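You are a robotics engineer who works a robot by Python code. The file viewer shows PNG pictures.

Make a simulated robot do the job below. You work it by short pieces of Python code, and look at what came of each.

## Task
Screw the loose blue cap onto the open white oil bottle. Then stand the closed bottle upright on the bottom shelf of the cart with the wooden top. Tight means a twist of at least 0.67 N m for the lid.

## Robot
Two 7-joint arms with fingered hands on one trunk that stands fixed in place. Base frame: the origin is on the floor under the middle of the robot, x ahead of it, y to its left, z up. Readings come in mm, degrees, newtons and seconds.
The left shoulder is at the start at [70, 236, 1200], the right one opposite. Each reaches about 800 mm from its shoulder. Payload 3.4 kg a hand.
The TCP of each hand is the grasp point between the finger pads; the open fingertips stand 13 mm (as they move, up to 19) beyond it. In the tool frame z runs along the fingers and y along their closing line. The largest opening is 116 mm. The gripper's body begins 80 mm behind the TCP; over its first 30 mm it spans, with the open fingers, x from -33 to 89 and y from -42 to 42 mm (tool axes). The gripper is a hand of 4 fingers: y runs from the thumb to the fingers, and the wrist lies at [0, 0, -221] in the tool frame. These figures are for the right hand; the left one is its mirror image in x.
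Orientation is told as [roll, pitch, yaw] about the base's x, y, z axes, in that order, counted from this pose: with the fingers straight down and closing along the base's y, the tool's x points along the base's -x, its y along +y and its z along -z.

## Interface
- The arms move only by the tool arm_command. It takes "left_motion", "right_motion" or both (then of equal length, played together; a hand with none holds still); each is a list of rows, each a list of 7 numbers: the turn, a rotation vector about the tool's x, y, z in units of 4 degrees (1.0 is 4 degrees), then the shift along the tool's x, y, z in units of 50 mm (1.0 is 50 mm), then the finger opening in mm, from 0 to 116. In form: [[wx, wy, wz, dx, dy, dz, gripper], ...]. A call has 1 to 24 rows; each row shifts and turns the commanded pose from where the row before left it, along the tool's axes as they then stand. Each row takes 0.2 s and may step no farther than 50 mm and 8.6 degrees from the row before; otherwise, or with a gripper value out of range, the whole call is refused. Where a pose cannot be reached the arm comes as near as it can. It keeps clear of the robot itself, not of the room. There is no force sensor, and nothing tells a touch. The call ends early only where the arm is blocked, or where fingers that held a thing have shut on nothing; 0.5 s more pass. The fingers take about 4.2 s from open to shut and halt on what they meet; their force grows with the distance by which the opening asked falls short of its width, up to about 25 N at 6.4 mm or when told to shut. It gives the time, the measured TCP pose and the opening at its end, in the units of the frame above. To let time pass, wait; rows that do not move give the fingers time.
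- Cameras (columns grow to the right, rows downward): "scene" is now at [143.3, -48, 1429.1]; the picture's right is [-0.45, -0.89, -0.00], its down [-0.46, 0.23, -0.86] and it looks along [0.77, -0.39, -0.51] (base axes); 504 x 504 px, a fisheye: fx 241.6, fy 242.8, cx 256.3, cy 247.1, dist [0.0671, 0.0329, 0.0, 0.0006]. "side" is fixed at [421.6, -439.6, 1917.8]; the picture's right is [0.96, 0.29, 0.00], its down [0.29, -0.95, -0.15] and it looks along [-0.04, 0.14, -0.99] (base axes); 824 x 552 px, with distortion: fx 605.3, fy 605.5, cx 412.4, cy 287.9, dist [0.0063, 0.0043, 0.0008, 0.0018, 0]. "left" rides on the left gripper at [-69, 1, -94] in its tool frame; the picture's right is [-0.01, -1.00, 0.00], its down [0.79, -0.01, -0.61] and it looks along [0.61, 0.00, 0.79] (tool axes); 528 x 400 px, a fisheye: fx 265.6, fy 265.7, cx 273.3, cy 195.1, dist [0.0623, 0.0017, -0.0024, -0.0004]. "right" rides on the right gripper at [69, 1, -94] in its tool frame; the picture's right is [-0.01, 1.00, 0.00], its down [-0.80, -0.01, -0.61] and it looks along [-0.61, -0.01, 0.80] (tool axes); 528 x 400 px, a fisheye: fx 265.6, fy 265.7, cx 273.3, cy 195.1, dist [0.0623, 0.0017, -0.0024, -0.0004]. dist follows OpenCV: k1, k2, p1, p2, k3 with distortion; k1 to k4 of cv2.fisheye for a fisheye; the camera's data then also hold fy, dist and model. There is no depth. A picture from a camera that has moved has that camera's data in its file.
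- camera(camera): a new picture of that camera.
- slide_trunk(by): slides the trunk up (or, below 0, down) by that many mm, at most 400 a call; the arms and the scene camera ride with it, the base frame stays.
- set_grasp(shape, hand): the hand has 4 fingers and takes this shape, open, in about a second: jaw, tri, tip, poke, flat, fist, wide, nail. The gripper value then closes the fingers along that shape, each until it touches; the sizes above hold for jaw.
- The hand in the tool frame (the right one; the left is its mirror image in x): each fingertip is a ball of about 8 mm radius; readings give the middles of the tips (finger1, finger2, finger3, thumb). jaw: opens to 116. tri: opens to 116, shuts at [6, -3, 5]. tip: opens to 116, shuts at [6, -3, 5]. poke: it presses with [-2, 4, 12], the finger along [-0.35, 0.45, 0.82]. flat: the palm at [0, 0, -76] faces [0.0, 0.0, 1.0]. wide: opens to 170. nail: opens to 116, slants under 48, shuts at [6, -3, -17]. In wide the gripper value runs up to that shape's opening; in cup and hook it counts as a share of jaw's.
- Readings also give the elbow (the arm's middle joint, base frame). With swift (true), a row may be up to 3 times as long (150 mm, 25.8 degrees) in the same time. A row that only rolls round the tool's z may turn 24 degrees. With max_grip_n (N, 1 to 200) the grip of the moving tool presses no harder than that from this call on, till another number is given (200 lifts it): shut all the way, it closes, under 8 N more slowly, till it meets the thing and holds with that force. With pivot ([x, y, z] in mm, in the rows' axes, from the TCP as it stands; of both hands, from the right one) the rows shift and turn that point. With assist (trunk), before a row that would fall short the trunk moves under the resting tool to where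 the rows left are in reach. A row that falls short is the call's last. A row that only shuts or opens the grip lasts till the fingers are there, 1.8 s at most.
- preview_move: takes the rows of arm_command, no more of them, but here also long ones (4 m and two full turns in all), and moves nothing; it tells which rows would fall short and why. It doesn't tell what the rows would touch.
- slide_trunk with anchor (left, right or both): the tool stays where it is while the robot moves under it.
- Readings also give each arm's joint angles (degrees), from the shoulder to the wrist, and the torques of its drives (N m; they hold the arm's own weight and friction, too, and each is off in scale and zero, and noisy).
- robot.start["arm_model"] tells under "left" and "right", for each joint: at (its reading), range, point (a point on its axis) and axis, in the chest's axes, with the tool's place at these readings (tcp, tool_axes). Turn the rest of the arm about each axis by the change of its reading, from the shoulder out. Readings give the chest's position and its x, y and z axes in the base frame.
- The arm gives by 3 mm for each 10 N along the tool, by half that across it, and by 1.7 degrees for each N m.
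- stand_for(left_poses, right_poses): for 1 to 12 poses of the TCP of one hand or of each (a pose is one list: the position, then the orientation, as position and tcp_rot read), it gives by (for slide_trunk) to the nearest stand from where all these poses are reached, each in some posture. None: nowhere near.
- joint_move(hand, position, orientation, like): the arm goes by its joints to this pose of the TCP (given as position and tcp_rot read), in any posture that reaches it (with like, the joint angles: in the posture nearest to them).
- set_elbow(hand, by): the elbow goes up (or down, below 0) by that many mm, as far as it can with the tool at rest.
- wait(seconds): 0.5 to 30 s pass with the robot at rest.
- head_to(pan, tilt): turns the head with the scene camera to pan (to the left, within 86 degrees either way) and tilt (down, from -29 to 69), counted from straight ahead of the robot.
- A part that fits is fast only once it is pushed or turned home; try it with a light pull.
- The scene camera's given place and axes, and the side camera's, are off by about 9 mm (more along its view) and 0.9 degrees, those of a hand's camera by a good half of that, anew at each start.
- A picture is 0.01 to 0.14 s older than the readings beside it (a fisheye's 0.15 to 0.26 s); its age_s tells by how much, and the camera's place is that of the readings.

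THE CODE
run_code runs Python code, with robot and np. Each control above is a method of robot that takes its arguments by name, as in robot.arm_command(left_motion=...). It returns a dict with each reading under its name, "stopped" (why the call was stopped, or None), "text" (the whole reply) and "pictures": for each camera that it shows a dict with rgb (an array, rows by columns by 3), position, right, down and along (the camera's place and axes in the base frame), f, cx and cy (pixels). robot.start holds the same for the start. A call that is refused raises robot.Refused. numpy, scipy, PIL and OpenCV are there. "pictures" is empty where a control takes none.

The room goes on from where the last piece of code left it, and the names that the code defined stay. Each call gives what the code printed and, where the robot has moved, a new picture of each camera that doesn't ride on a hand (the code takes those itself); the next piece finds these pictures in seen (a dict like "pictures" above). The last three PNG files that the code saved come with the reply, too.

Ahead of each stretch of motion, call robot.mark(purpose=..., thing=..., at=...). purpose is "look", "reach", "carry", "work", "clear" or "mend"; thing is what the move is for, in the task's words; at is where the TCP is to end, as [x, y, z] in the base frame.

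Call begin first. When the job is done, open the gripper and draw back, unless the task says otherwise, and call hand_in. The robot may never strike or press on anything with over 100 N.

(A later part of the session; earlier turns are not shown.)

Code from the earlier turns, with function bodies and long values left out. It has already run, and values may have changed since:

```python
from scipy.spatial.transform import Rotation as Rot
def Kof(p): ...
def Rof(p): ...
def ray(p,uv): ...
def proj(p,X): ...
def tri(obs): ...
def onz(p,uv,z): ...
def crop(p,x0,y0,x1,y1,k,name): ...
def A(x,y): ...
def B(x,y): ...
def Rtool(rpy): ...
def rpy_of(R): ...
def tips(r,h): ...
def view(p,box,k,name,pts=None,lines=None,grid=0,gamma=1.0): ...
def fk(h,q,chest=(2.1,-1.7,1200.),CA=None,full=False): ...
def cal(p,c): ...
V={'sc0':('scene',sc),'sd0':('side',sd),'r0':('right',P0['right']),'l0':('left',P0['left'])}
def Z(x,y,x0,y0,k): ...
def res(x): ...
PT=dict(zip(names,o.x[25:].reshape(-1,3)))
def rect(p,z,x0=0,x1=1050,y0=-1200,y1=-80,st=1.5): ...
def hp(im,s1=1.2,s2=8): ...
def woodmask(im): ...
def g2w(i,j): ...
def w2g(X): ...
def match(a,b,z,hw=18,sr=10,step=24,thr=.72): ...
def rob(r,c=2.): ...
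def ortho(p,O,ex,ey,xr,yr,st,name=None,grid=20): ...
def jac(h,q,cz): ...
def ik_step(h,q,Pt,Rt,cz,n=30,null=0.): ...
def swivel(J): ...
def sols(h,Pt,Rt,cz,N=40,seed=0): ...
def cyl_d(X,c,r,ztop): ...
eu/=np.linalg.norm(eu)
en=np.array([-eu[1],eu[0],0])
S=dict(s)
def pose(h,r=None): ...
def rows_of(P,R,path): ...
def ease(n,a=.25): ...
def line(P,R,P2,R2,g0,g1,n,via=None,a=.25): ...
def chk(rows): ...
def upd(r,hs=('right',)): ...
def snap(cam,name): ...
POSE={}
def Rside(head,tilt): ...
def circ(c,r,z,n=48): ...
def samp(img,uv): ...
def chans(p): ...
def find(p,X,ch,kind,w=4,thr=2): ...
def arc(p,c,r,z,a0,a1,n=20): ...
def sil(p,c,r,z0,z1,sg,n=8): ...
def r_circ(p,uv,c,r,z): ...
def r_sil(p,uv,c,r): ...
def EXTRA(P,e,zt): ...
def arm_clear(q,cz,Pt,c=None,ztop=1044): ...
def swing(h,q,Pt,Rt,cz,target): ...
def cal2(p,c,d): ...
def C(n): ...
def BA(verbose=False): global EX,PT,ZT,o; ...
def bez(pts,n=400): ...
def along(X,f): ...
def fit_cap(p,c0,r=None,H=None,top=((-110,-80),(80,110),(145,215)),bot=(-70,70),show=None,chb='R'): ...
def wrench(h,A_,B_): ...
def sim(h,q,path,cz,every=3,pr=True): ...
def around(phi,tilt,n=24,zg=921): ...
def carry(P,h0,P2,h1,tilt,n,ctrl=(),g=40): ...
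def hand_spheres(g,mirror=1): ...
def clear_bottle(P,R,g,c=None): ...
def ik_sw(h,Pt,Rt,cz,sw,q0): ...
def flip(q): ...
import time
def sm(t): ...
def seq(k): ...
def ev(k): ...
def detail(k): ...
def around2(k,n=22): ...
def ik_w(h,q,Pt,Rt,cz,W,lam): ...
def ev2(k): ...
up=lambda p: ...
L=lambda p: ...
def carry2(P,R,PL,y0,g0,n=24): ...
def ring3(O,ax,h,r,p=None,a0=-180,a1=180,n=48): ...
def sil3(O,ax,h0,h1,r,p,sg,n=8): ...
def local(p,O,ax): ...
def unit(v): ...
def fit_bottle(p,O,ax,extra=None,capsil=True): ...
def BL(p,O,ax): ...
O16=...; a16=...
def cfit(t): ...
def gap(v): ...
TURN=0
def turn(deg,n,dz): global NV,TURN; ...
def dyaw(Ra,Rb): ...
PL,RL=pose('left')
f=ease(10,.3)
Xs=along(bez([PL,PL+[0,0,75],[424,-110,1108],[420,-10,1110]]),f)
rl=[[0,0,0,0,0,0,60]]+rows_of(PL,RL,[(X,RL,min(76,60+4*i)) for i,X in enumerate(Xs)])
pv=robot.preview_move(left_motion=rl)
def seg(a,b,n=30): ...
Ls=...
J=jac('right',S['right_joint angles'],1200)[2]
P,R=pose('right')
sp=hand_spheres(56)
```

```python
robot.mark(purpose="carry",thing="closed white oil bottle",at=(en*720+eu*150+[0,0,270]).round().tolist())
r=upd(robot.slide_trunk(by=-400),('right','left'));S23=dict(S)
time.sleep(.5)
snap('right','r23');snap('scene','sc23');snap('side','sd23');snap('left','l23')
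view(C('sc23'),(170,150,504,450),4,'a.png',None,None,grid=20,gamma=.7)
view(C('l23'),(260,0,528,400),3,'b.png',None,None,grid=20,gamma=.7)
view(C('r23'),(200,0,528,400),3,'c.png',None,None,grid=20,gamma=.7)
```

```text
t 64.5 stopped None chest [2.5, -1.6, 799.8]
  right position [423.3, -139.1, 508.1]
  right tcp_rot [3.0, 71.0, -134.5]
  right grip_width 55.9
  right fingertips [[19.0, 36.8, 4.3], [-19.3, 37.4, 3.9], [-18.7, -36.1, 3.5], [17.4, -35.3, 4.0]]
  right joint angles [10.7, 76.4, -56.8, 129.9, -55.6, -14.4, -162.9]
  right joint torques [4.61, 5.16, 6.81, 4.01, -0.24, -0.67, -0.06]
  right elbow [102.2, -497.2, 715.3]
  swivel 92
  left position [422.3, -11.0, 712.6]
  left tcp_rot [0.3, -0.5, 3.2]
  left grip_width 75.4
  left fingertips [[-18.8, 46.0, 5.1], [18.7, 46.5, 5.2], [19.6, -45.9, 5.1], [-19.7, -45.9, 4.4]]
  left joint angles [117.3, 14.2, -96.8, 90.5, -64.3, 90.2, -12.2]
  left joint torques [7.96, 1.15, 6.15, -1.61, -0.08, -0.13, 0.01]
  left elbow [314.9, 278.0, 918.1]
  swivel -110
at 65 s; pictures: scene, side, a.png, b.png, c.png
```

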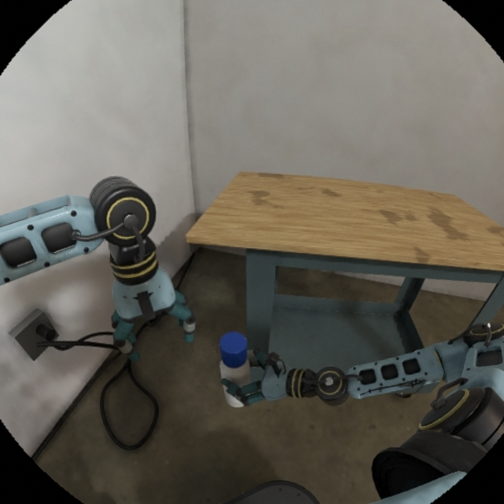

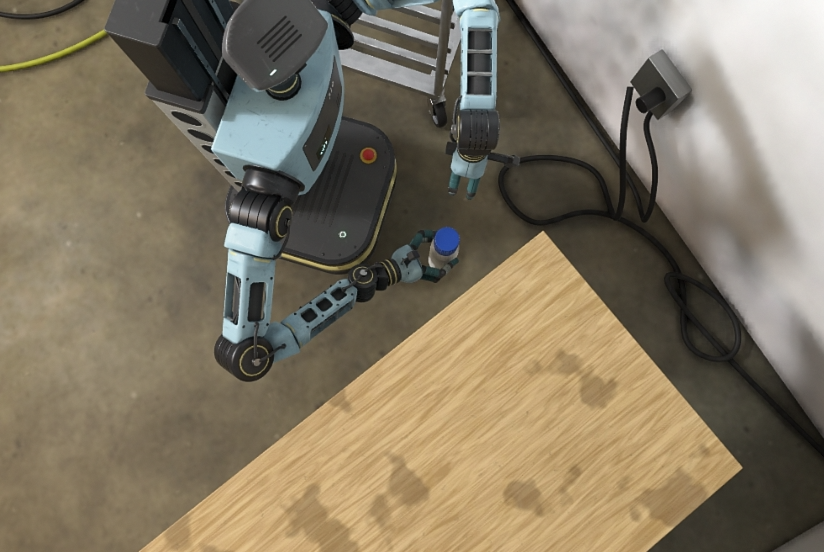

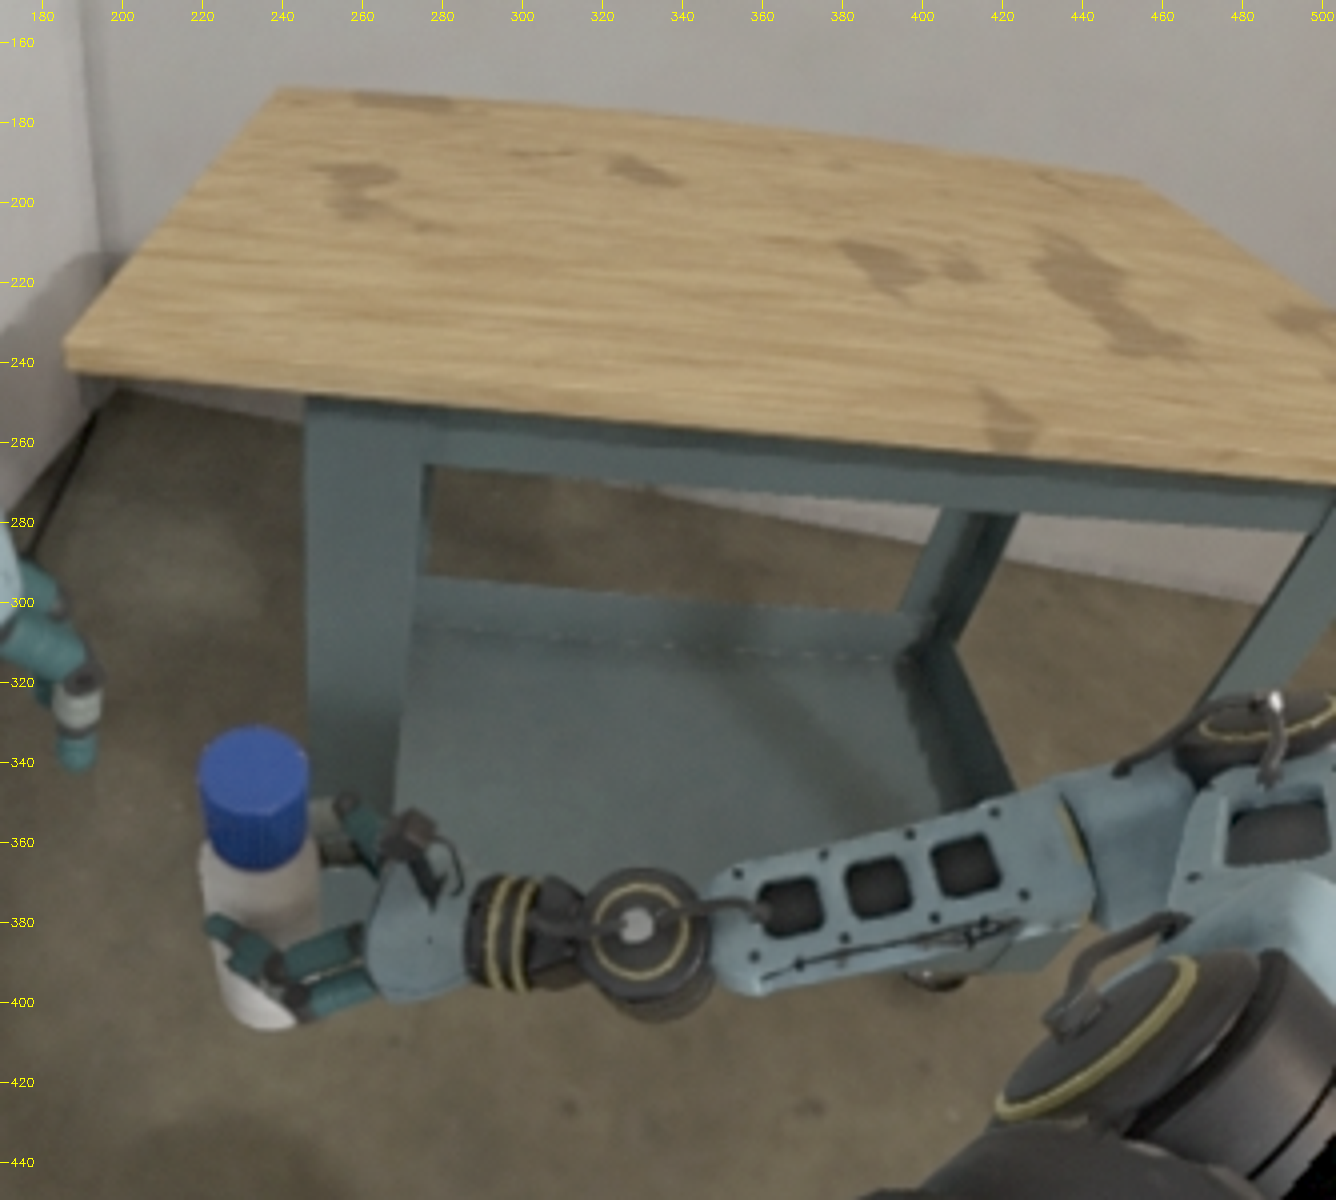

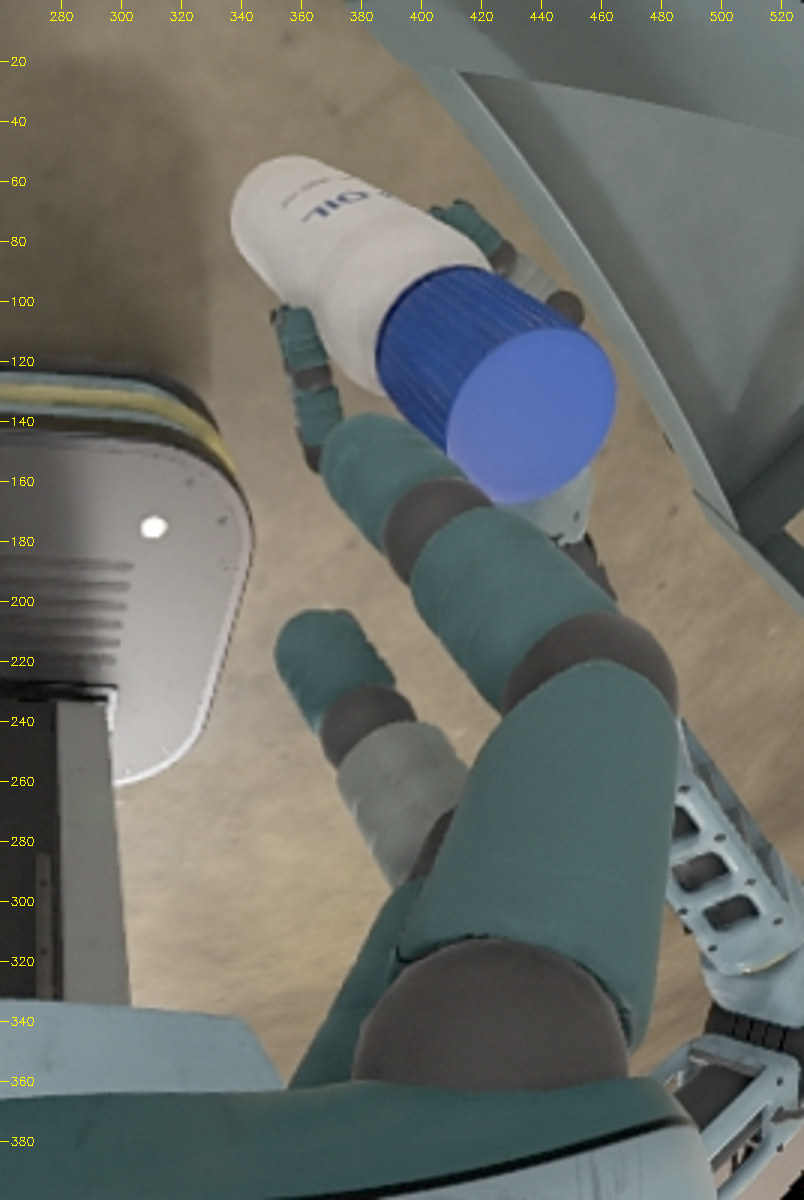

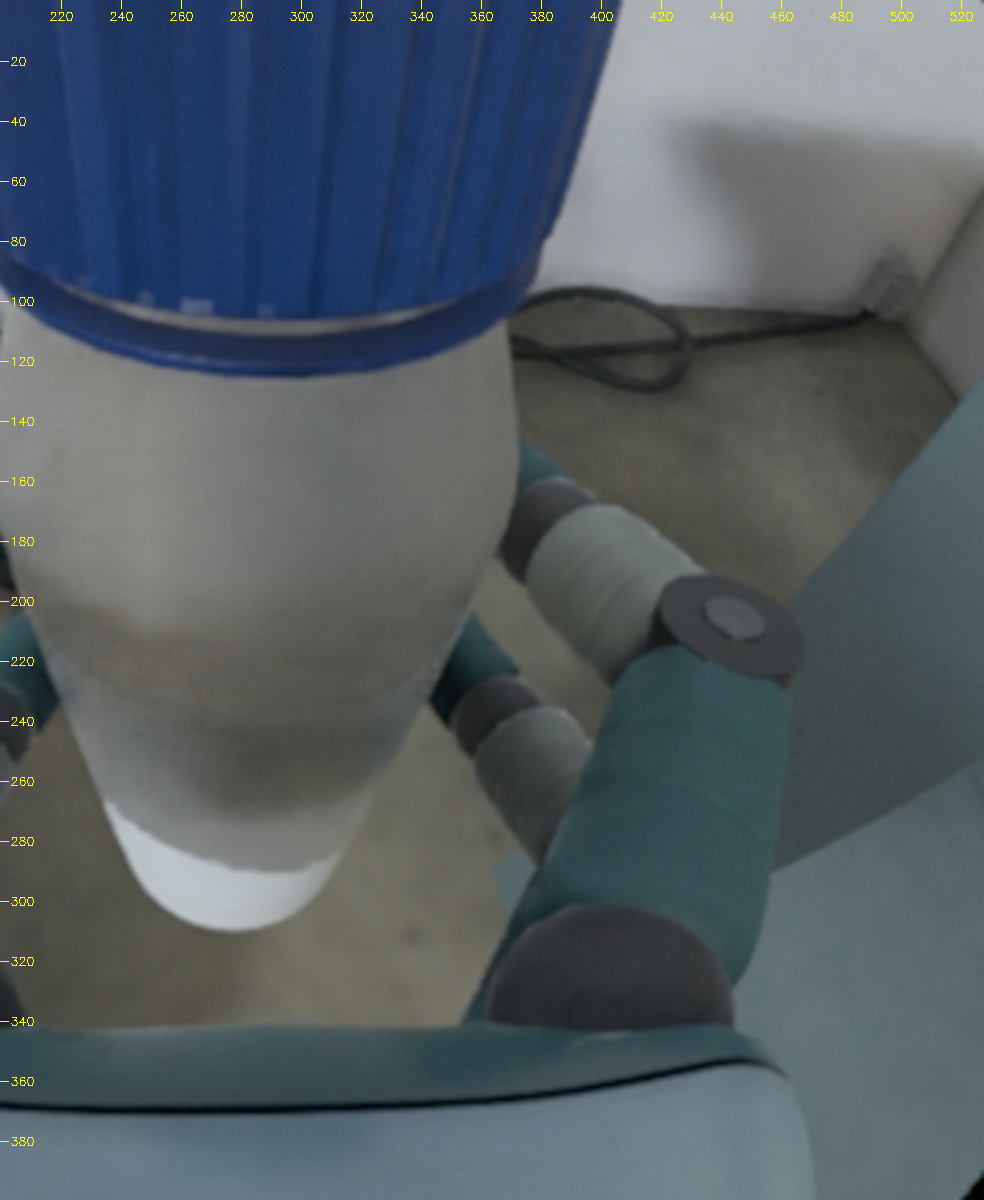

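```python
eu=PT['c4']-PT['c1']+PT['c3']-PT['c2'];eu[2]=0;eu/=np.linalg.norm(eu); en=np.array([-eu[1],eu[0],0])
def nuz(X): return np.round([X@en,X@eu,X[2]],1)
def W_(n,u,z): return en*n+eu*u+np.array([0,0,z])
def onn(p,uv,n): d=ray(p,uv);return p['position']+d*(n-p['position']@en)/(d@en)
X,e=tri([(C('sc0'),Z(195,451,230,340,6)),(C('l23'),Z(457,71,260,0,3)),(C('l22'),Z(718,38,0,0,2))]);print('lip left',nuz(X),e)
X,e=tri([(C('sc0'),Z(945,491,230,340,6)),(C('l23'),Z(738,530,260,0,3))]);print('lip right',nuz(X),e)
X,e=tri([(C('sc0'),Z(975,532,230,340,6)),(C('sc23'),Z(1043,967,170,150,4))]);print('leg right bottom',nuz(X),e)
X,e=tri([(C('sc0'),Z(907,530,230,340,6)),(C('sc23'),Z(972,972,170,150,4)),(C('l23'),Z(692,488,260,0,3))]);print('leg right inner bottom',nuz(X),e)
X,e=tri([(C('sc0'),Z(110,480,230,340,6)),(C('r23'),Z(494,873,200,0,3)),(C('r22'),Z(654,643,0,0,2)),(C('l22'),Z(678,12,0,0,2))]);print('leg left bottom',nuz(X),e)
for n in(598,603,608):
    print(n,'rail',nuz(onn(C('sc23'),Z(424,464,170,150,4),n)),'lip',nuz(onn(C('sc0'),Z(600,480,230,340,6),n+3)),nuz(onn(C('l23'),Z(457,71,260,0,3),n+3)),'tray bottom',nuz(onn(C('sc0'),Z(600,520,230,340,6),n+2)))
for n in(1040,1050,1060): print(n,'back lip',nuz(onn(C('sc23'),Z(650,595,170,150,4),n)),'back floor',nuz(onn(C('sc23'),Z(640,645,170,150,4),n)))
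```

```text
lip left [598.9 -62.8 230.6] [2.  1.6 0.7]
lip right [604.4 559.5 213.4] [1.4 1.4]
leg right bottom [592.3 611.  151.9] [0.2 0.2]
leg right inner bottom [603.6 554.7 124.1] [6.3 7.8 2.5]
leg left bottom [ 602.2 -129.2  123.5] [3.8 2.3 5.7 0.5]
598 rail [598.  -60.9 704. ] lip [601.  258.4 237.5] [601.  -61.2 228.9] tray bottom [600.  279.6 148.4]
603 rail [603.  -61.  700.4] lip [606.  261.7 224.5] [606.  -55.6 213.9] tray bottom [605.  283.2 134.4]
608 rail [608.  -61.2 696.9] lip [611.  265.  211.5] [611.  -50.  198.9] tray bottom [610.  286.8 120.4]
1040 back lip [1040.   217.   224.2] back floor [1040.   222.1  136.9]
1050 back lip [1050.   220.   215.3] back floor [1050.   225.1  127. ]
1060 back lip [1060.   222.9  206.3] back floor [1060.   228.1  117.1]
at 65 s; pictures: none, as the robot has not moved
```

```python
P,R=pose('right');h0=np.degrees(np.arctan2(R[1,2],R[0,2]));print(h0,nuz(P))
bt=np.array([-121,-1,43.5]);at=unit([0.9445,0.019,-0.328])
fix=Rot.align_vectors([[0,0,1]],[R@at])[0].as_rotvec();print(np.degrees(fix))
def cart_clear(X,RR,g=56,bottle=True):
    sp=hand_spheres(g);Q=X+sp[:,:3]@RR.T;rad=sp[:,3]
    if bottle:
        O=X+RR@bt;a=RR@at;E=np.vstack([ring3(O,a,h,34,n=16) for h in(0,40,80,120,160,250)]);Q=np.vstack([Q,E]);rad=np.r_[rad,np.zeros(len(E))]
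    Lc=np.c_[Q@en,Q@eu,Q[:,2]]
    def box(a,b): return (np.linalg.norm(np.maximum(np.maximum(np.array(a)-Lc,Lc-np.array(b)),0),axis=1)-rad).min()
    return [round(box([599,-135,120],[675,-60,770])),round(box([599,-135,130],[607,625,228])),round(box([599,-135,698],[1055,625,770]))]
def way(u,hd,n=22):
    f=ease(n,.3);Xs=along(bez([P,W_(450,u-60,470),W_(560,u,425),W_(675,u,410),W_(683,u,375)]),f)
    pa=[(X,Rot.from_euler('z',(hd-h0)*a,degrees=True).as_matrix()@Rot.from_rotvec(fix*a).as_matrix()@R,45) for X,a in zip(Xs,f)]
    dn=line(pa[-1][0],pa[-1][1],W_(683,u,255),pa[-1][1],45,45,6)
    d=pa[-1][1][:,2]
    bk=line(W_(683,u,266),pa[-1][1],W_(683,u,266)-d*130+[0,0,50],pa[-1][1],100,100,6)
    return pa,dn,bk
for u,hd in((150,-20),(150,-30),(200,-25)):
    pa,dn,bk=way(u,hd);print(u,hd);sim('right',S['right_joint angles'],pa+dn+bk,800,4)
    print(np.array([cart_clear(X,RR) for X,RR,g in pa+dn]).T)
    print(robot.preview_move(right_motion=rows_of(P,R,pa+[dn[-1],bk[-1]]))['text'].split('\n')[0])
```

```text
42.3274814733566 [ 426.5 -128.9  508.1]
[-0.20116787  0.05246972  0.        ]
150 -20
   3 [   2.   82.  -54.  132.  -68.  -22. -150.] sw 101 elb [  89. -504.  740.] e 0.0
   7 [  -7.   93.  -60.  132.  -79.  -44. -133.] sw 131 elb [  83. -510.  790.] e 0.0
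   11 [  -9.   94.  -63.  121.  -76.  -55. -122.] sw 147 elb [  82. -510.  794.] e 0.0
   15 [  -4.   85.  -59.  105.  -64.  -51. -121.] sw 134 elb [  81. -506.  753.] e 0.0
   19 [   2.   73.  -56.   90.  -56.  -45. -128.] sw 118 elb [  89. -491.  699.] e 0.0
   23 [   4.   64.  -56.   79.  -61.  -44. -125.] sw 113 elb [  95. -471.  660.] e 0.0
   27 [  11.   44.  -62.   47.  -82.  -42. -105.] sw 109 elb [ 125. -409.  593.] e 0.0
   31 [  -9.   68.  -57.   90.  -63.  -57. -123.] sw 129 elb [  66. -481.  675.] e 0.0
   33 [ -14.   75.  -58.  101.  -61.  -64. -124.] sw 140 elb [  61. -494.  706.] e 0.0
   worst 0.1 max dq 13.0 [ -14.   75.  -58.  101.  -61.  -64. -124.]
[[109 109 108 108 111 113 113 117 119 122 127 134 141 143 148 151 150 150 149 148 148 147 147 147 147 147 147 147]
 [204 202 200 196 191 184 174 162 149 134 118 101  86  76  67  58  49  46  47  48  48  48  45  44  44  41  19  13]
 [153 153 152 152 150 149 146 142 139 136 134 134 137 144 153 162 167 173 180 187 193 195 204 229 255 281 307 315]]
every row is in reach
150 -30
   3 [   3.   82.  -55.  133.  -66.  -23. -152.] sw 100 elb [  89. -503.  740.] e 0.0
   7 [  -6.   92.  -61.  133.  -75.  -46. -137.] sw 129 elb [  82. -510.  784.] e 0.0
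   11 [  -8.   92.  -63.  124.  -69.  -59. -128.] sw 143 elb [  80. -510.  784.] e 0.0
   15 [  -3.   83.  -59.  108.  -52.  -56. -130.] sw 128 elb [  81. -504.  740.] e 0.0
   19 [   4.   70.  -55.   93.  -43.  -53. -138.] sw 110 elb [  94. -484.  684.] e 0.0
   23 [   6.   61.  -56.   81.  -48.  -51. -136.] sw 105 elb [ 101. -463.  648.] e 0.0
   27 [  12.   42.  -61.   50.  -65.  -46. -119.] sw 101 elb [ 128. -401.  588.] e 0.0
   31 [  -6.   63.  -57.   93.  -52.  -64. -133.] sw 114 elb [  71. -469.  655.] e 0.0
   33 [ -10.   69.  -58.  104.  -50.  -71. -135.] sw 120 elb [  63. -482.  678.] e 0.0
   worst 0.1 max dq 12.9 [ -10.   69.  -58.  104.  -50.  -71. -135.]
[[109 109 109 109 112 114 114 117 119 122 127 134 138 141 145 143 142 143 142 141 141 140 140 140 140 140 140 140]
 [204 202 200 196 191 184 174 162 149 134 118 101  86  76  67  58  49  46  47  48  48  48  45  44  44  43  21  16]
 [153 153 152 152 150 149 146 142 139 136 134 134 137 144 153 162 168 173 180 187 193 195 204 229 255 281 307 315]]
every row is in reach
200 -25
   3 [   2.   83.  -54.  133.  -69.  -23. -149.] sw 102 elb [  88. -504.  744.] e 0.0
   7 [  -8.   96.  -62.  133.  -80.  -47. -131.] sw 138 elb [  84. -510.  802.] e 0.0
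   11 [ -10.   98.  -67.  122.  -77.  -61. -119.] sw 158 elb [  83. -510.  809.] e 0.0
   15 [  -6.   90.  -63.  105.  -63.  -57. -115.] sw 146 elb [  80. -509.  772.] e 0.0
   19 [   0.   77.  -58.   90.  -54.  -49. -122.] sw 127 elb [  85. -497.  715.] e 0.0
   23 [   2.   67.  -59.   78.  -59.  -47. -120.] sw 122 elb [  90. -479.  673.] e 0.0
   27 [  10.   47.  -63.   45.  -78.  -44. -103.] sw 117 elb [ 117. -417.  598.] e 0.0
   31 [ -10.   71.  -59.   90.  -60.  -61. -119.] sw 138 elb [  65. -486.  686.] e 0.0
   33 [ -15.   77.  -61.  100.  -58.  -68. -120.] sw 149 elb [  62. -497.  715.] e 0.0
   worst 0.1 max dq 13.2 [ -15.   77.  -61.  100.  -58.  -68. -120.]
[[109 109 109 110 114 117 120 127 134 143 155 167 177 185 193 195 195 196 195 195 194 194 194 194 194 194 194 194]
 [204 203 200 197 193 186 177 167 155 141 126 109  93  79  70  60  51  46  46  48  48  48  45  44  44  42  20  15]
 [153 153 152 152 151 149 147 144 140 137 135 133 135 141 150 160 166 172 179 187 193 195 204 229 255 281 307 315]]
every row is in reach
at 65 s; pictures: scene, side
```

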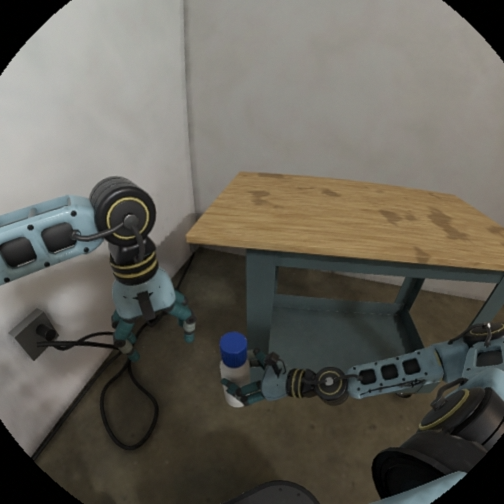

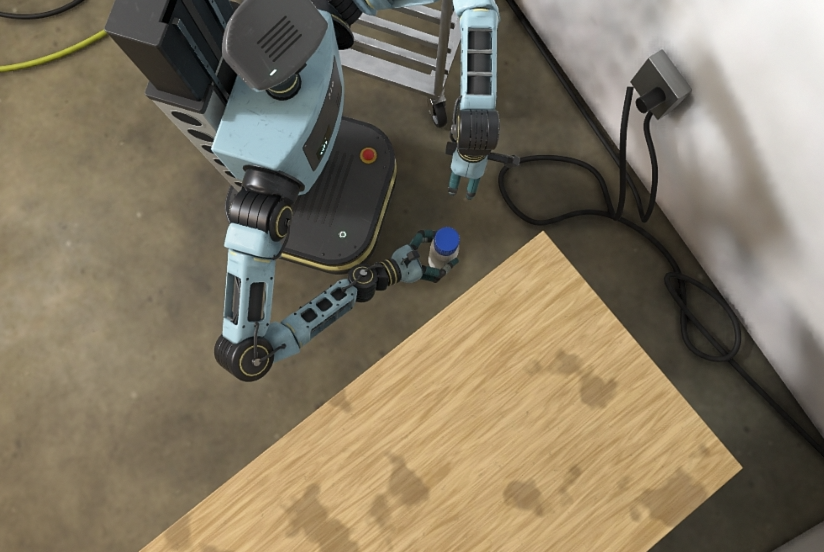

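```python
u,hd=150,-28;n=24
f=ease(n,.25);Xs=along(np.vstack([bez([P,W_(450,u-60,470),W_(560,u,425),W_(683,u,415),W_(683,u,370)]),seg(W_(683,u,369),W_(683,u,315))]),f)
fr=np.r_[ease(n-4,.25),np.ones(4)]
pa=[(X,Rot.from_euler('z',(hd-h0)*a,degrees=True).as_matrix()@Rot.from_rotvec(fix*a).as_matrix()@R,45) for X,a in zip(Xs,fr)]
print(np.array([cart_clear(X,RR) for X,RR,g in pa]).min(0))
rr=rows_of(P,R,pa);chk(rr);pv=robot.preview_move(right_motion=rr);print(pv['text'])
if 'every row' in pv['text']:
    robot.mark(purpose="carry",thing="closed white oil bottle",at=W_(683,u,266).round().tolist())
    r=upd(robot.arm_command(right_motion=rr));S24=dict(S)
    snap('right','r24');snap('scene','sc24');snap('left','l24')
    P2,R2=pose('right');O24,a24=fit_bottle(C('r24'),P2+R2@bt,R2@at);print(nuz(O24),'base in tool',(R2.T@(O24-P2)).round(1),'axis',(R2.T@a24).round(4))
    def CL(zf=138,zl=225,n0=603,n1=1042,u0=-127,u1=618): return [seg(W_(n0,u0,z),W_(n0,u1,z)) for z in(zl,zf)]+[seg(W_(n1,u0,z),W_(n1,u1,z)) for z in(zl,zf)]+[seg(W_(n0,uu,z),W_(n1,uu,z)) for z in(zl,zf) for uu in(u0,u1)]
    view(C('r24'),(0,0,528,400),3,'a.png',None,CL(),grid=20,gamma=.7)
    view(C('sc24'),(230,260,460,420),6,'b.png',None,CL(),grid=20,gamma=.7)
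    view(C('l24'),(330,0,528,240),5,'c.png',None,CL(),grid=20,gamma=.7)
```

```text
[109  44 133]
24 rows; max turn 4.688519239280482 max step 28.05878601394453
every row is in reach
right fingertips at the last pose, as now bent (base frame): [[467.0, -552.0, 332.0], [456.0, -547.0, 297.0], [490.0, -483.0, 295.0], [500.0, -489.0, 330.0]]
t 70.6 stopped None chest [2.6, -2.1, 799.8]
  right position [475.4, -515.2, 313.6]
  right tcp_rot [2.5, 71.0, 154.9]
  right grip_width 55.9
  right fingertips [[19.0, 36.8, 4.3], [-19.3, 37.4, 3.9], [-18.7, -36.1, 3.5], [17.4, -35.3, 4.0]]
  right joint angles [6.9, 56.1, -57.1, 72.7, -55.4, -47.8, -129.6]
  right joint torques [6.16, 8.86, 6.01, 0.89, -0.55, -1.48, -0.06]
  right elbow [105.9, -449.4, 632.4]
  swivel 105
fit [ 477.5 -517.1  186.9] tilt [-0.17 -0.03] rms 0.31
[687.7 149.7 186.9] base in tool [-118.9   -1.1   43.8] axis [ 0.9447  0.016  -0.3275]
at 71 s; pictures: scene, side, a.png, b.png, c.png
```

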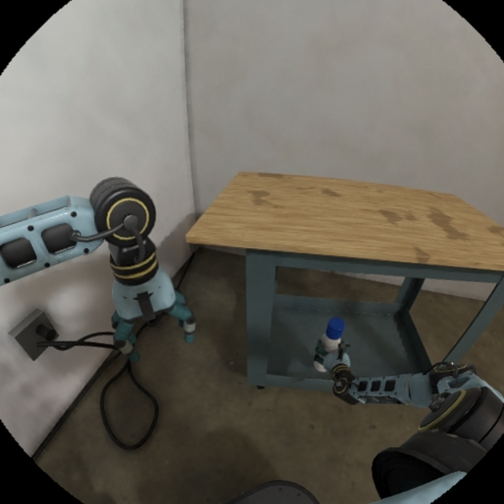

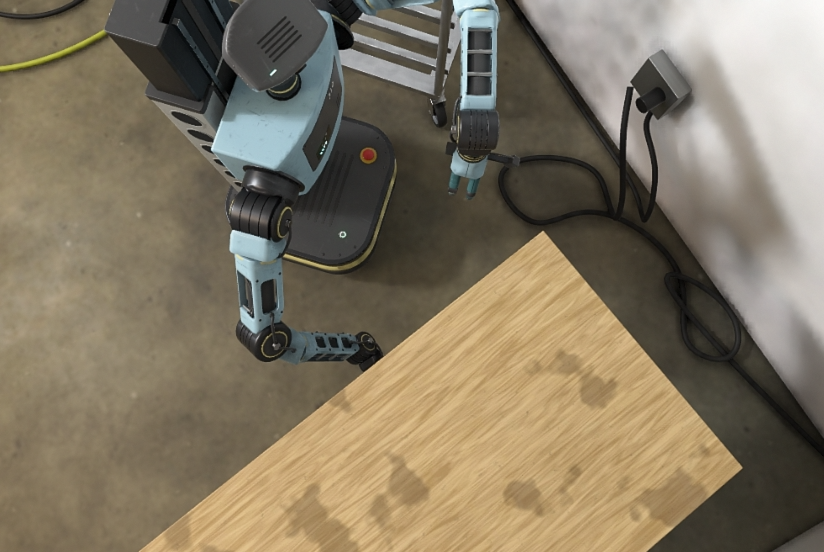

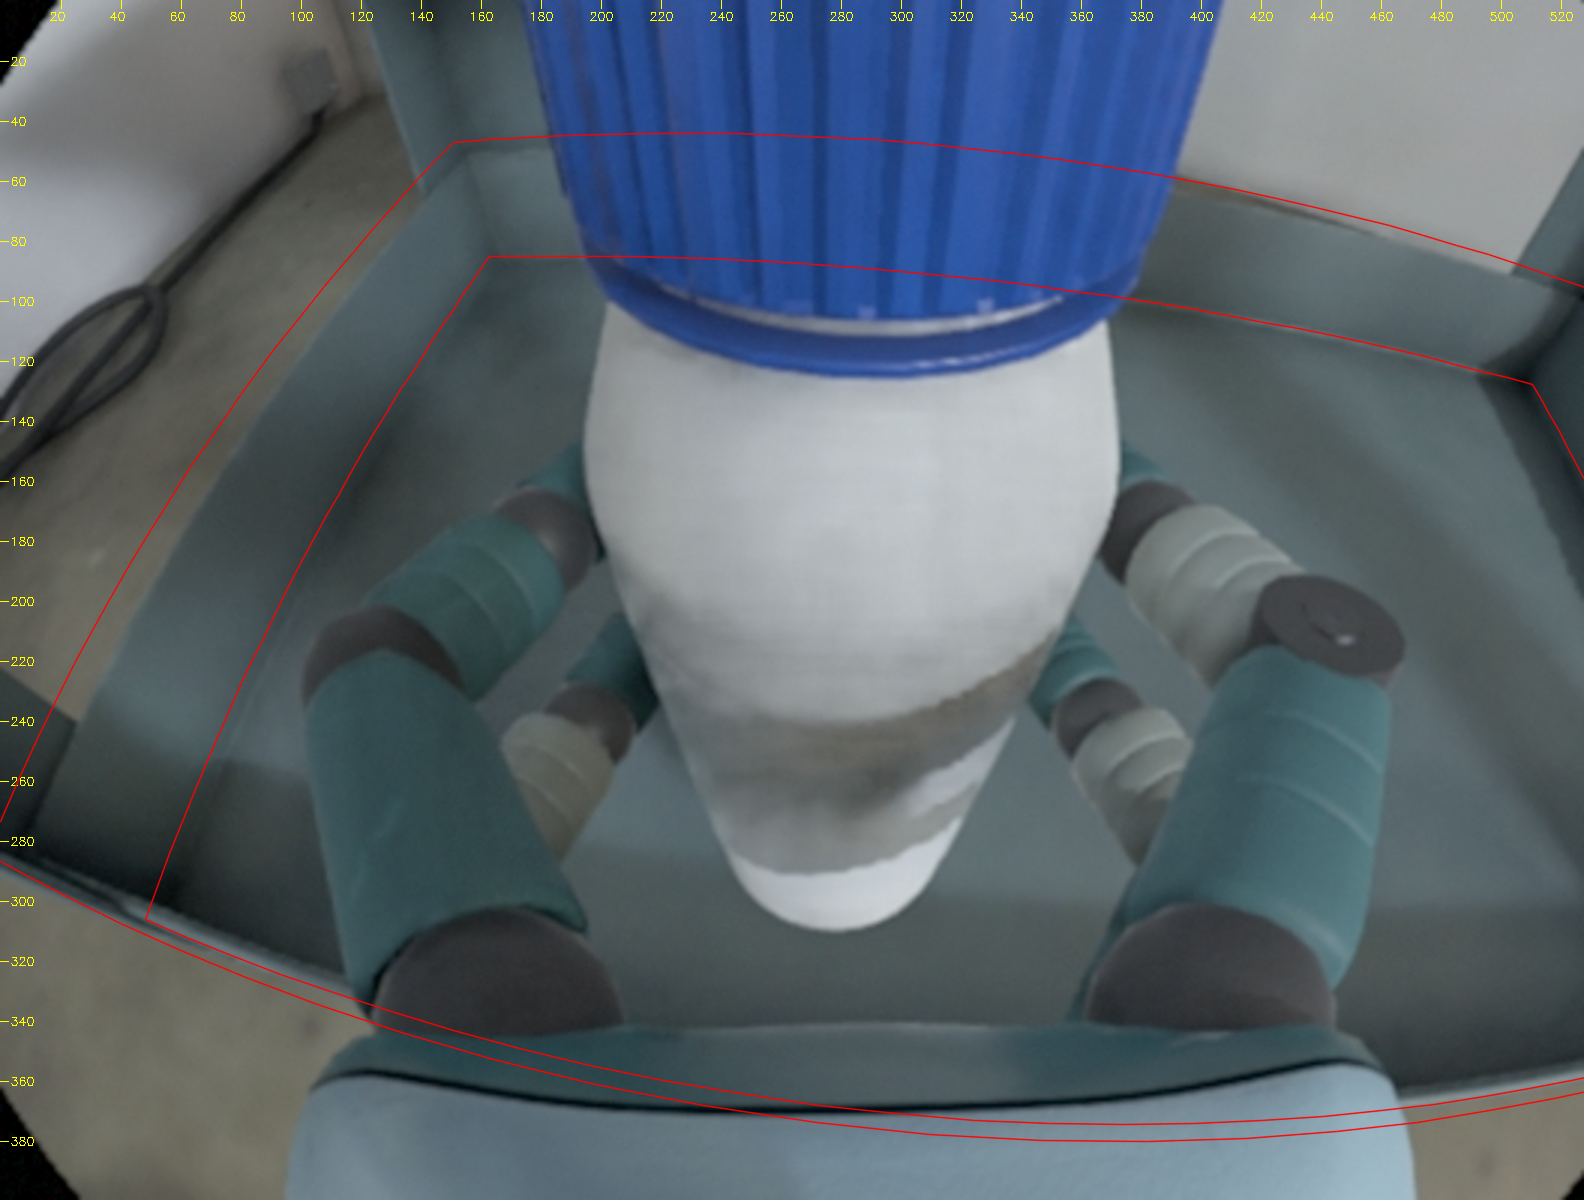

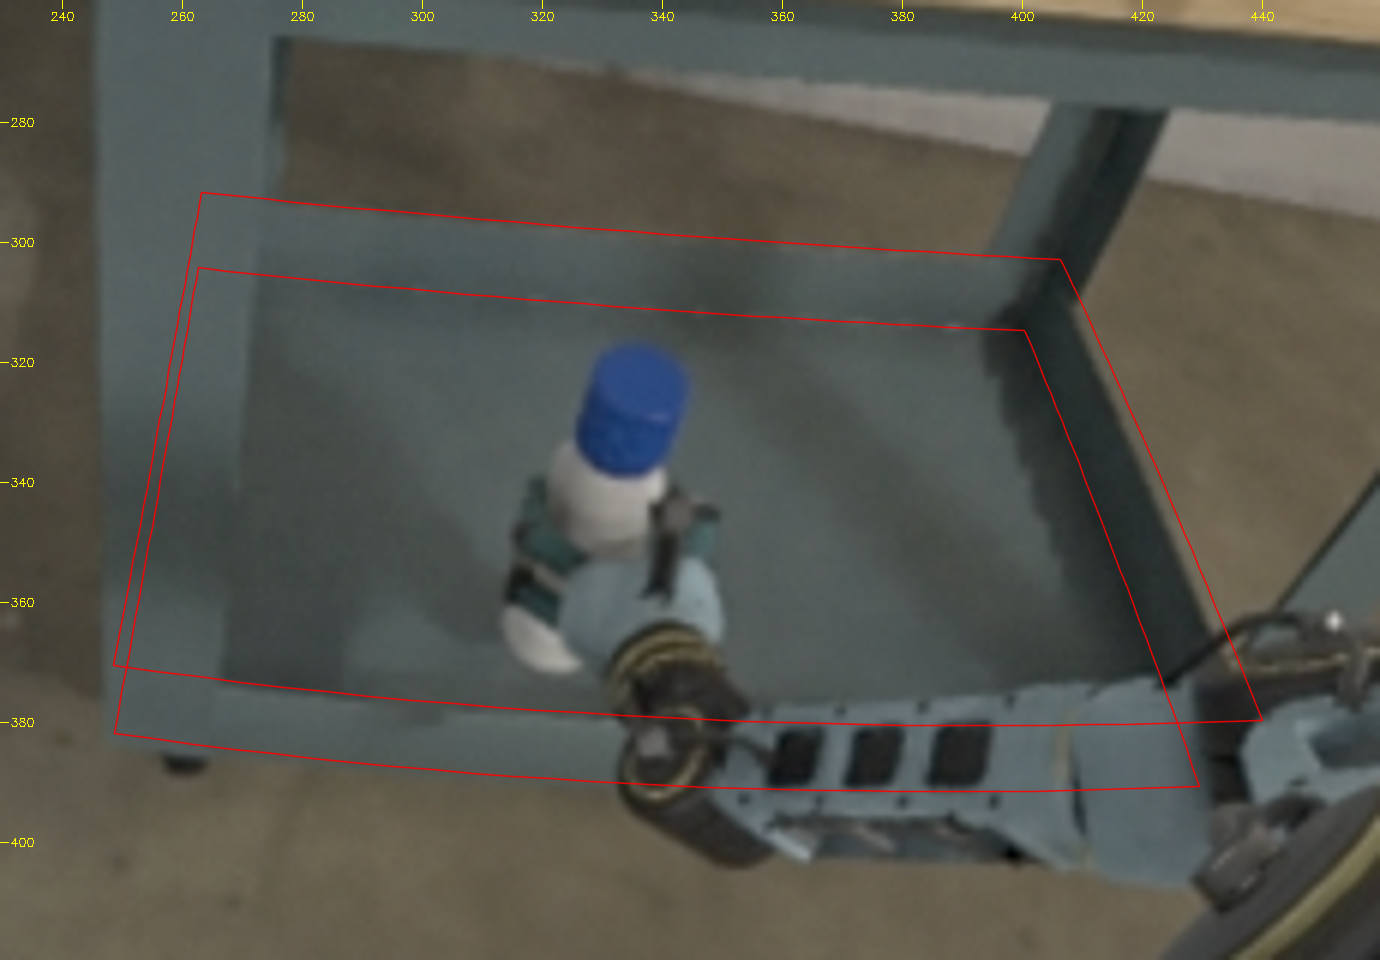

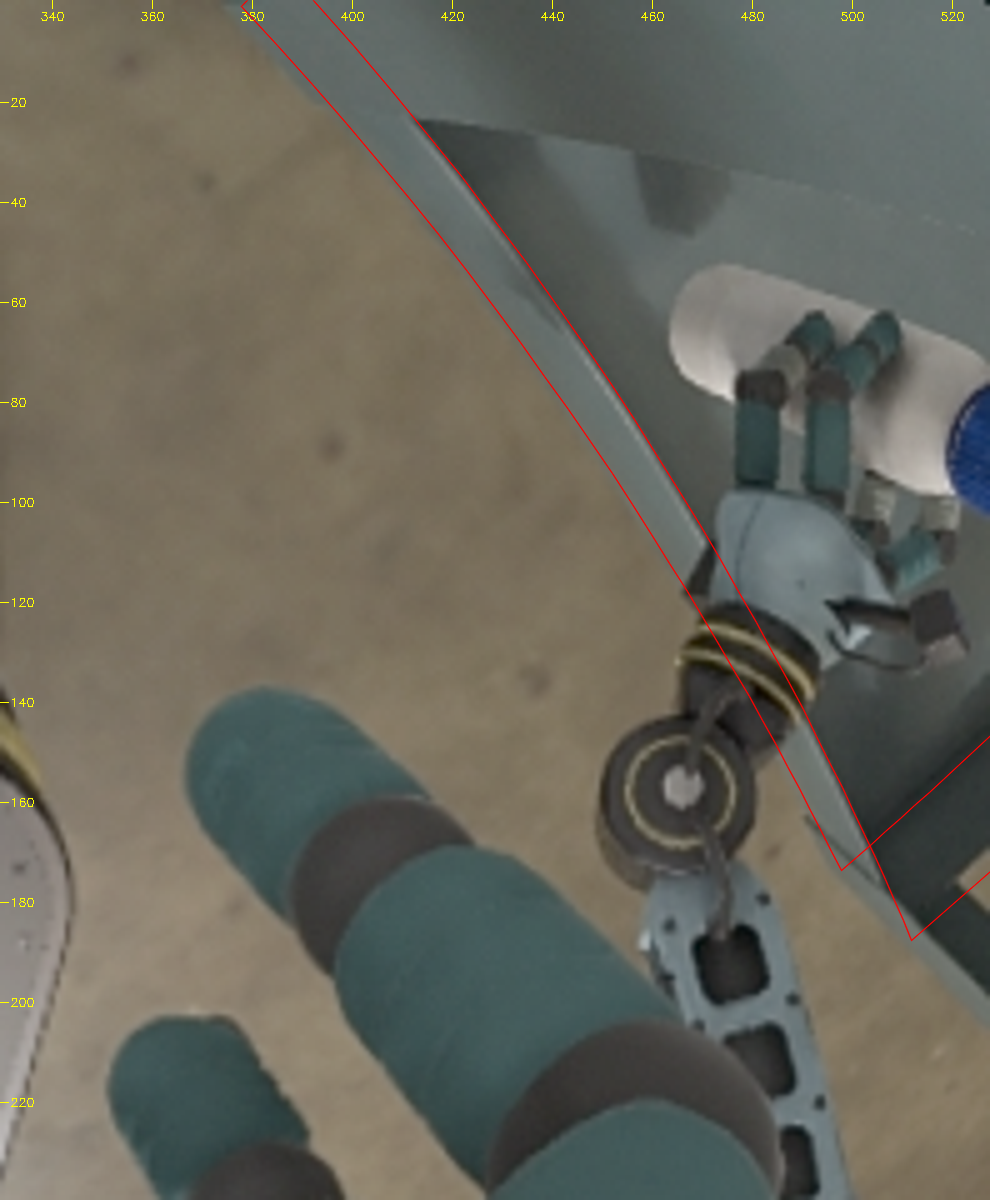

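```python
P,R=pose('right')
path=[(P+en*a-np.array([0,0,d]),R,45) for a,d in zip([1.5,4,6,7,7,7,7],[6,17,28,36,41,44,46])]
r=upd(robot.arm_command(right_motion=rows_of(P,R,path)));F=wrench('right',S,S24);print(F)
for i in range(4):
    if F[2]>3 or r['stopped']: break
    P,R=pose('right');r=upd(robot.arm_command(right_motion=rows_of(P,R,[(P-[0,0,2.2],R,45)])));F=wrench('right',S,S24);print(F)
snap('right','r25');snap('scene','sc25');snap('left','l25')
P2,R2=pose('right');O25,a25=fit_bottle(C('r25'),P2+R2@bt,R2@at);print(nuz(O25),nuz(P2+R2@bt))
view(C('r25'),(0,0,528,400),2,'a.png',None,None,grid=20,gamma=.7)
view(C('l25'),(410,20,528,170),7,'c.png',None,None,grid=20,gamma=.7)
```

```text
t 72.4 stopped None chest [2.7, -2.0, 799.8]
  right position [482.0, -519.2, 270.1]
  right tcp_rot [2.4, 71.0, 154.7]
  right grip_width 55.9
  right fingertips [[19.0, 36.8, 4.3], [-19.3, 37.4, 3.9], [-18.7, -36.1, 3.5], [17.4, -35.3, 4.0]]
  right joint angles [11.6, 45.4, -59.8, 53.4, -66.1, -44.1, -118.9]
  right joint torques [6.17, 8.24, 4.45, 0.28, -0.37, -1.71, -0.07]
  right elbow [124.9, -414.7, 597.6]
  swivel 103
[ 3.4 -0.7 -1.5]
t 73.1 stopped None chest [2.7, -2.0, 799.8]
  right position [481.2, -519.5, 267.1]
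  right tcp_rot [2.4, 71.1, 154.8]
  right grip_width 55.9
  right fingertips [[19.0, 36.8, 4.3], [-19.3, 37.4, 3.9], [-18.7, -36.1, 3.5], [17.4, -35.3, 4.0]]
  right joint angles [12.0, 44.7, -60.1, 52.0, -66.9, -43.9, -118.0]
  right joint torques [6.18, 8.32, 4.22, 0.51, -0.37, -1.7, -0.05]
  right elbow [127.7, -410.5, 598.1]
  swivel 103
[ 3.6 -1.  -1.7]
t 73.8 stopped None chest [2.7, -2.0, 799.8]
  right position [480.4, -518.8, 265.2]
  right tcp_rot [2.4, 71.0, 154.7]
  right grip_width 55.9
  right fingertips [[19.0, 36.8, 4.3], [-19.3, 37.4, 3.9], [-18.7, -36.1, 3.5], [17.4, -35.3, 4.0]]
  right joint angles [12.2, 44.0, -60.3, 51.0, -67.3, -43.9, -117.4]
  right joint torques [6.33, 8.08, 4.45, 0.18, -0.35, -1.82, -0.03]
  right elbow [130.2, -409.0, 592.9]
  swivel 102
[ 3.8 -0.7 -2.1]
t 74.5 stopped None chest [2.7, -2.0, 799.8]
  right position [480.2, -519.2, 263.8]
  right tcp_rot [2.4, 71.0, 154.7]
  right grip_width 55.9
  right fingertips [[19.0, 36.8, 4.3], [-19.3, 37.4, 3.9], [-18.7, -36.1, 3.5], [17.4, -35.3, 4.0]]
  right joint angles [12.3, 43.7, -60.4, 50.4, -67.7, -43.8, -116.9]
  right joint torques [5.87, 8.18, 4.49, 0.31, -0.26, -1.89, -0.06]
  right elbow [129.9, -406.4, 594.8]
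  swivel 103
[ 5.  -0.9 -2.6]
t 75.2 stopped None chest [2.7, -2.0, 799.8]
  right position [481.4, -519.5, 260.6]
  right tcp_rot [2.5, 71.0, 154.8]
  right grip_width 55.9
  right fingertips [[19.0, 36.8, 4.3], [-19.3, 37.4, 3.9], [-18.7, -36.1, 3.5], [17.4, -35.3, 4.0]]
  right joint angles [12.7, 43.0, -60.7, 48.9, -68.6, -43.7, -115.9]
  right joint torques [6.18, 8.0, 4.14, -0.02, -0.38, -1.87, -0.03]
  right elbow [133.2, -403.9, 591.4]
  swivel 103
[ 4.7 -1.2 -2.7]
fit [ 482.5 -522.2  133. ] tilt [-0.12  0.11] rms 0.4
[694.8 151.  133. ] [694.2 150.  132. ]
at 75 s; pictures: scene, side, a.png, c.png
```

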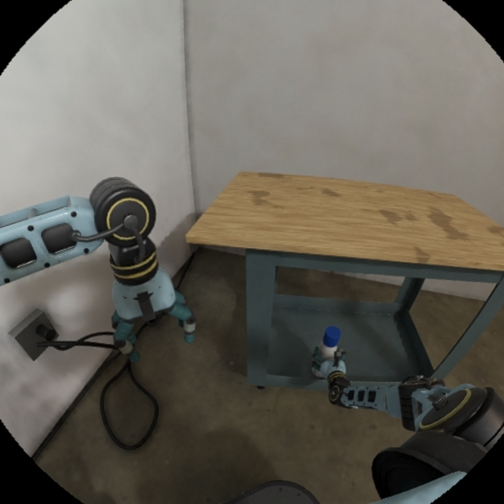

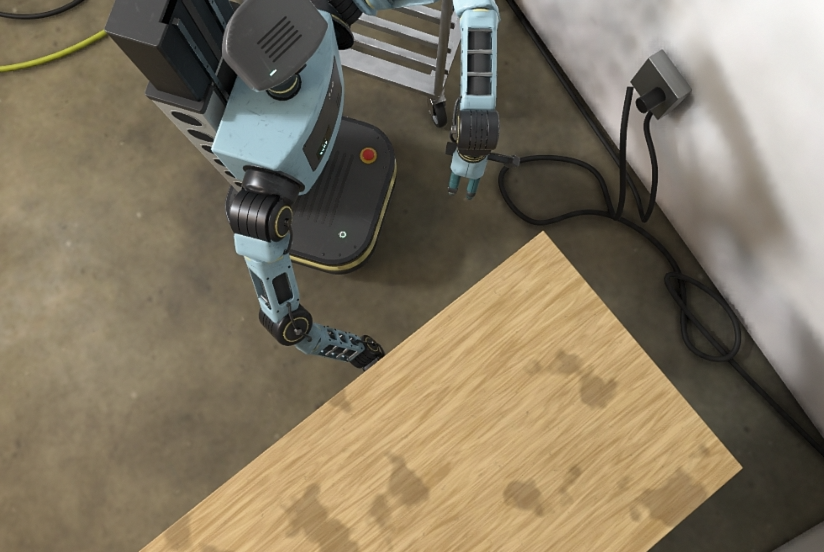

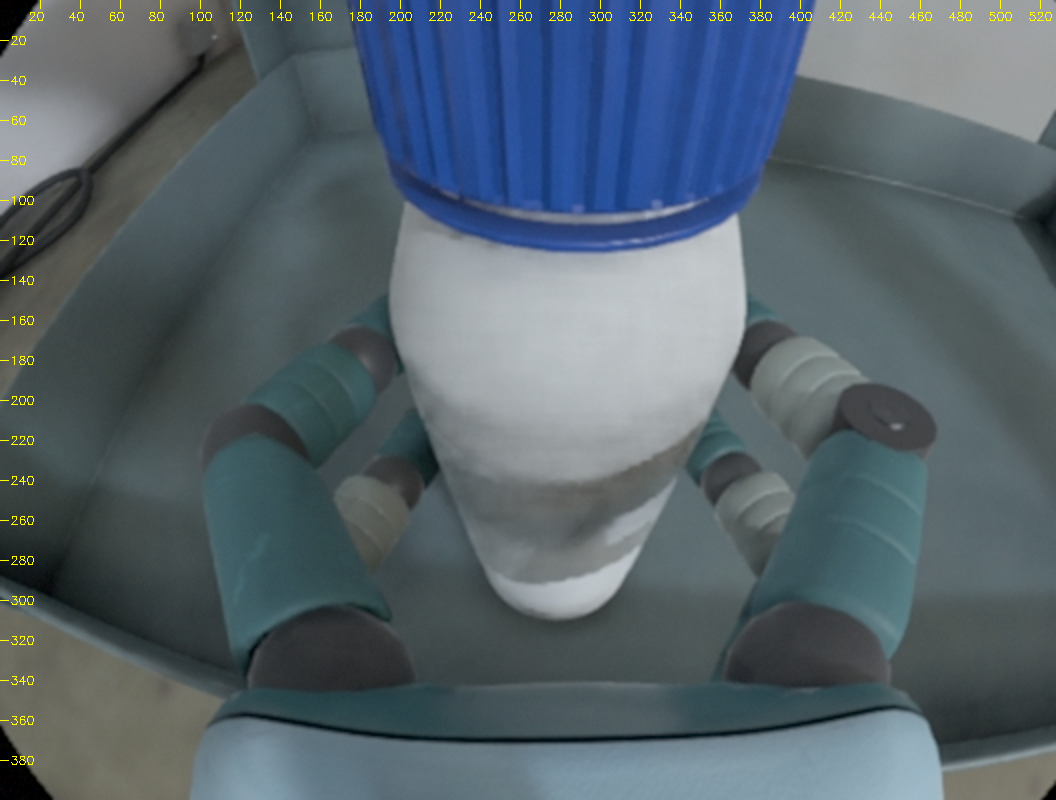

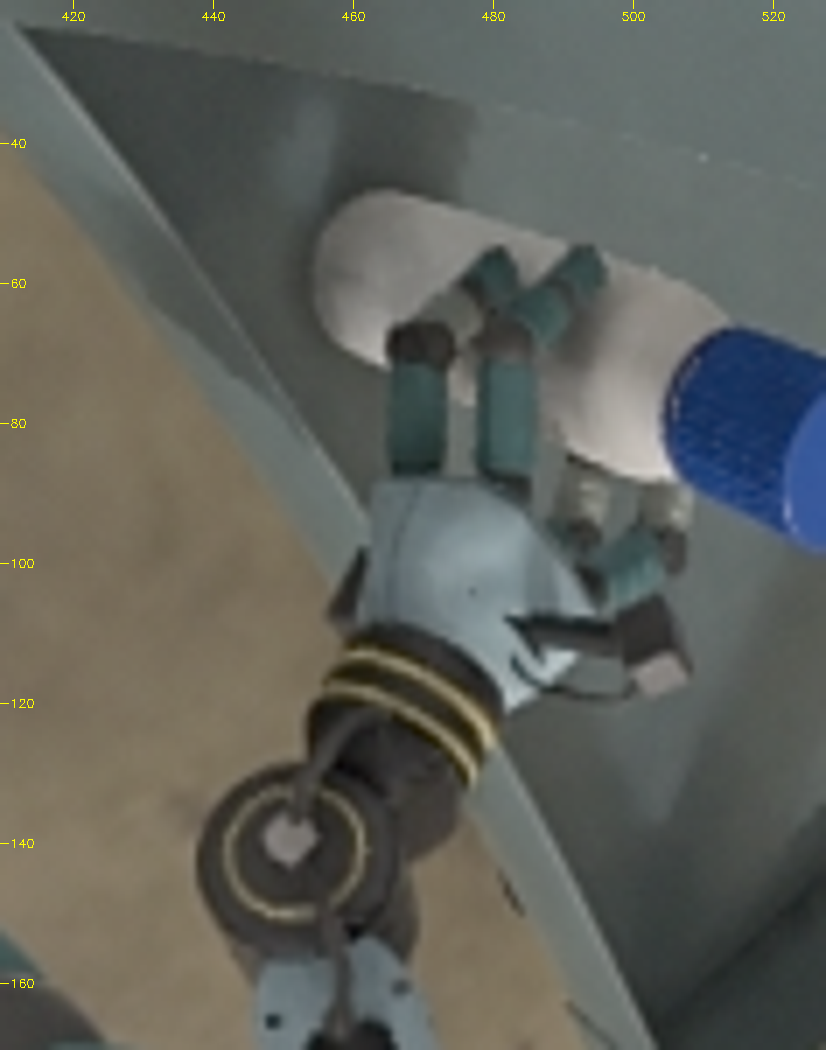

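```python
def ray2(p,uv,e): d=ray(p,uv);return np.array([p['position']@e,p['position'][2]]),np.array([d@e,d[2]])
def inter(ob,e):
    A_=np.zeros((2,2));b=np.zeros(2)
    for v,uv in ob:
        o_,d=ray2(C(v),uv,e);d=d/np.linalg.norm(d);M_=np.eye(2)-np.outer(d,d);A_+=M_;b+=M_@o_
    return np.linalg.solve(A_,b).round(1)
u25=find(C('r25'),seg(W_(1044,350,134),W_(1044,560,134),10),'Y','max',4);print(u25.round(1))
u23=find(C('sc23'),seg(W_(1044,0,134),W_(1044,560,134),60),'Y','max',2.5,thr=5)
print('back seam',inter([('r25',a) for a in u25]+[('sc23',Z(640,645,170,150,4)),('sc23',Z(858,656,170,150,4)),('sc23',Z(480,630,170,150,4))],en),inter([('r25',a) for a in u25]+[('sc23',a) for a in u23],en))
print('back lip',inter([('r25',Z(900,99,0,0,2)),('sc23',Z(650,595,170,150,4))],en))
print('left seam',inter([('r25',Z(90,492,0,0,2)),('r24',Z(229,755,0,0,3))],eu),'left lip',inter([('r25',Z(130,214,0,0,2)),('r24',Z(160,552,0,0,3))],eu))
for uu in(-120,-115,-110):
    for v,uv in[('r25',Z(90,492,0,0,2)),('r25',Z(130,214,0,0,2))]:
        o_,d=ray2(C(v),uv,eu);print(uu,(o_[1]+d[1]*(uu-o_[0])/d[0]).round(1),end='; ')
P,R=pose('right');print(cart_clear(P,R))
view(C('r25'),(200,240,360,345),7,'a.png',None,None,grid=20,gamma=.7)
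```

```text
[[412.3  83. ]
 [423.9  85.7]
 [435.3  88.1]
 [446.2  90.8]
 [456.8  93.3]
 [466.9  95.8]
 [476.7  98.6]
 [486.1 101. ]
 [495.1 103.3]
 [503.7 105.9]]
back seam [1045.5  134. ] [1056.6  127.8]
back lip [1056.8  209.2]
left seam [-125.7  127.2] left lip [-145.5  201.3]
-120 132.0; -120 215.4; -115 136.3; -115 218.2; -110 140.6; -110 220.9; [141, 12, 310]
at 75 s; pictures: a.png
```

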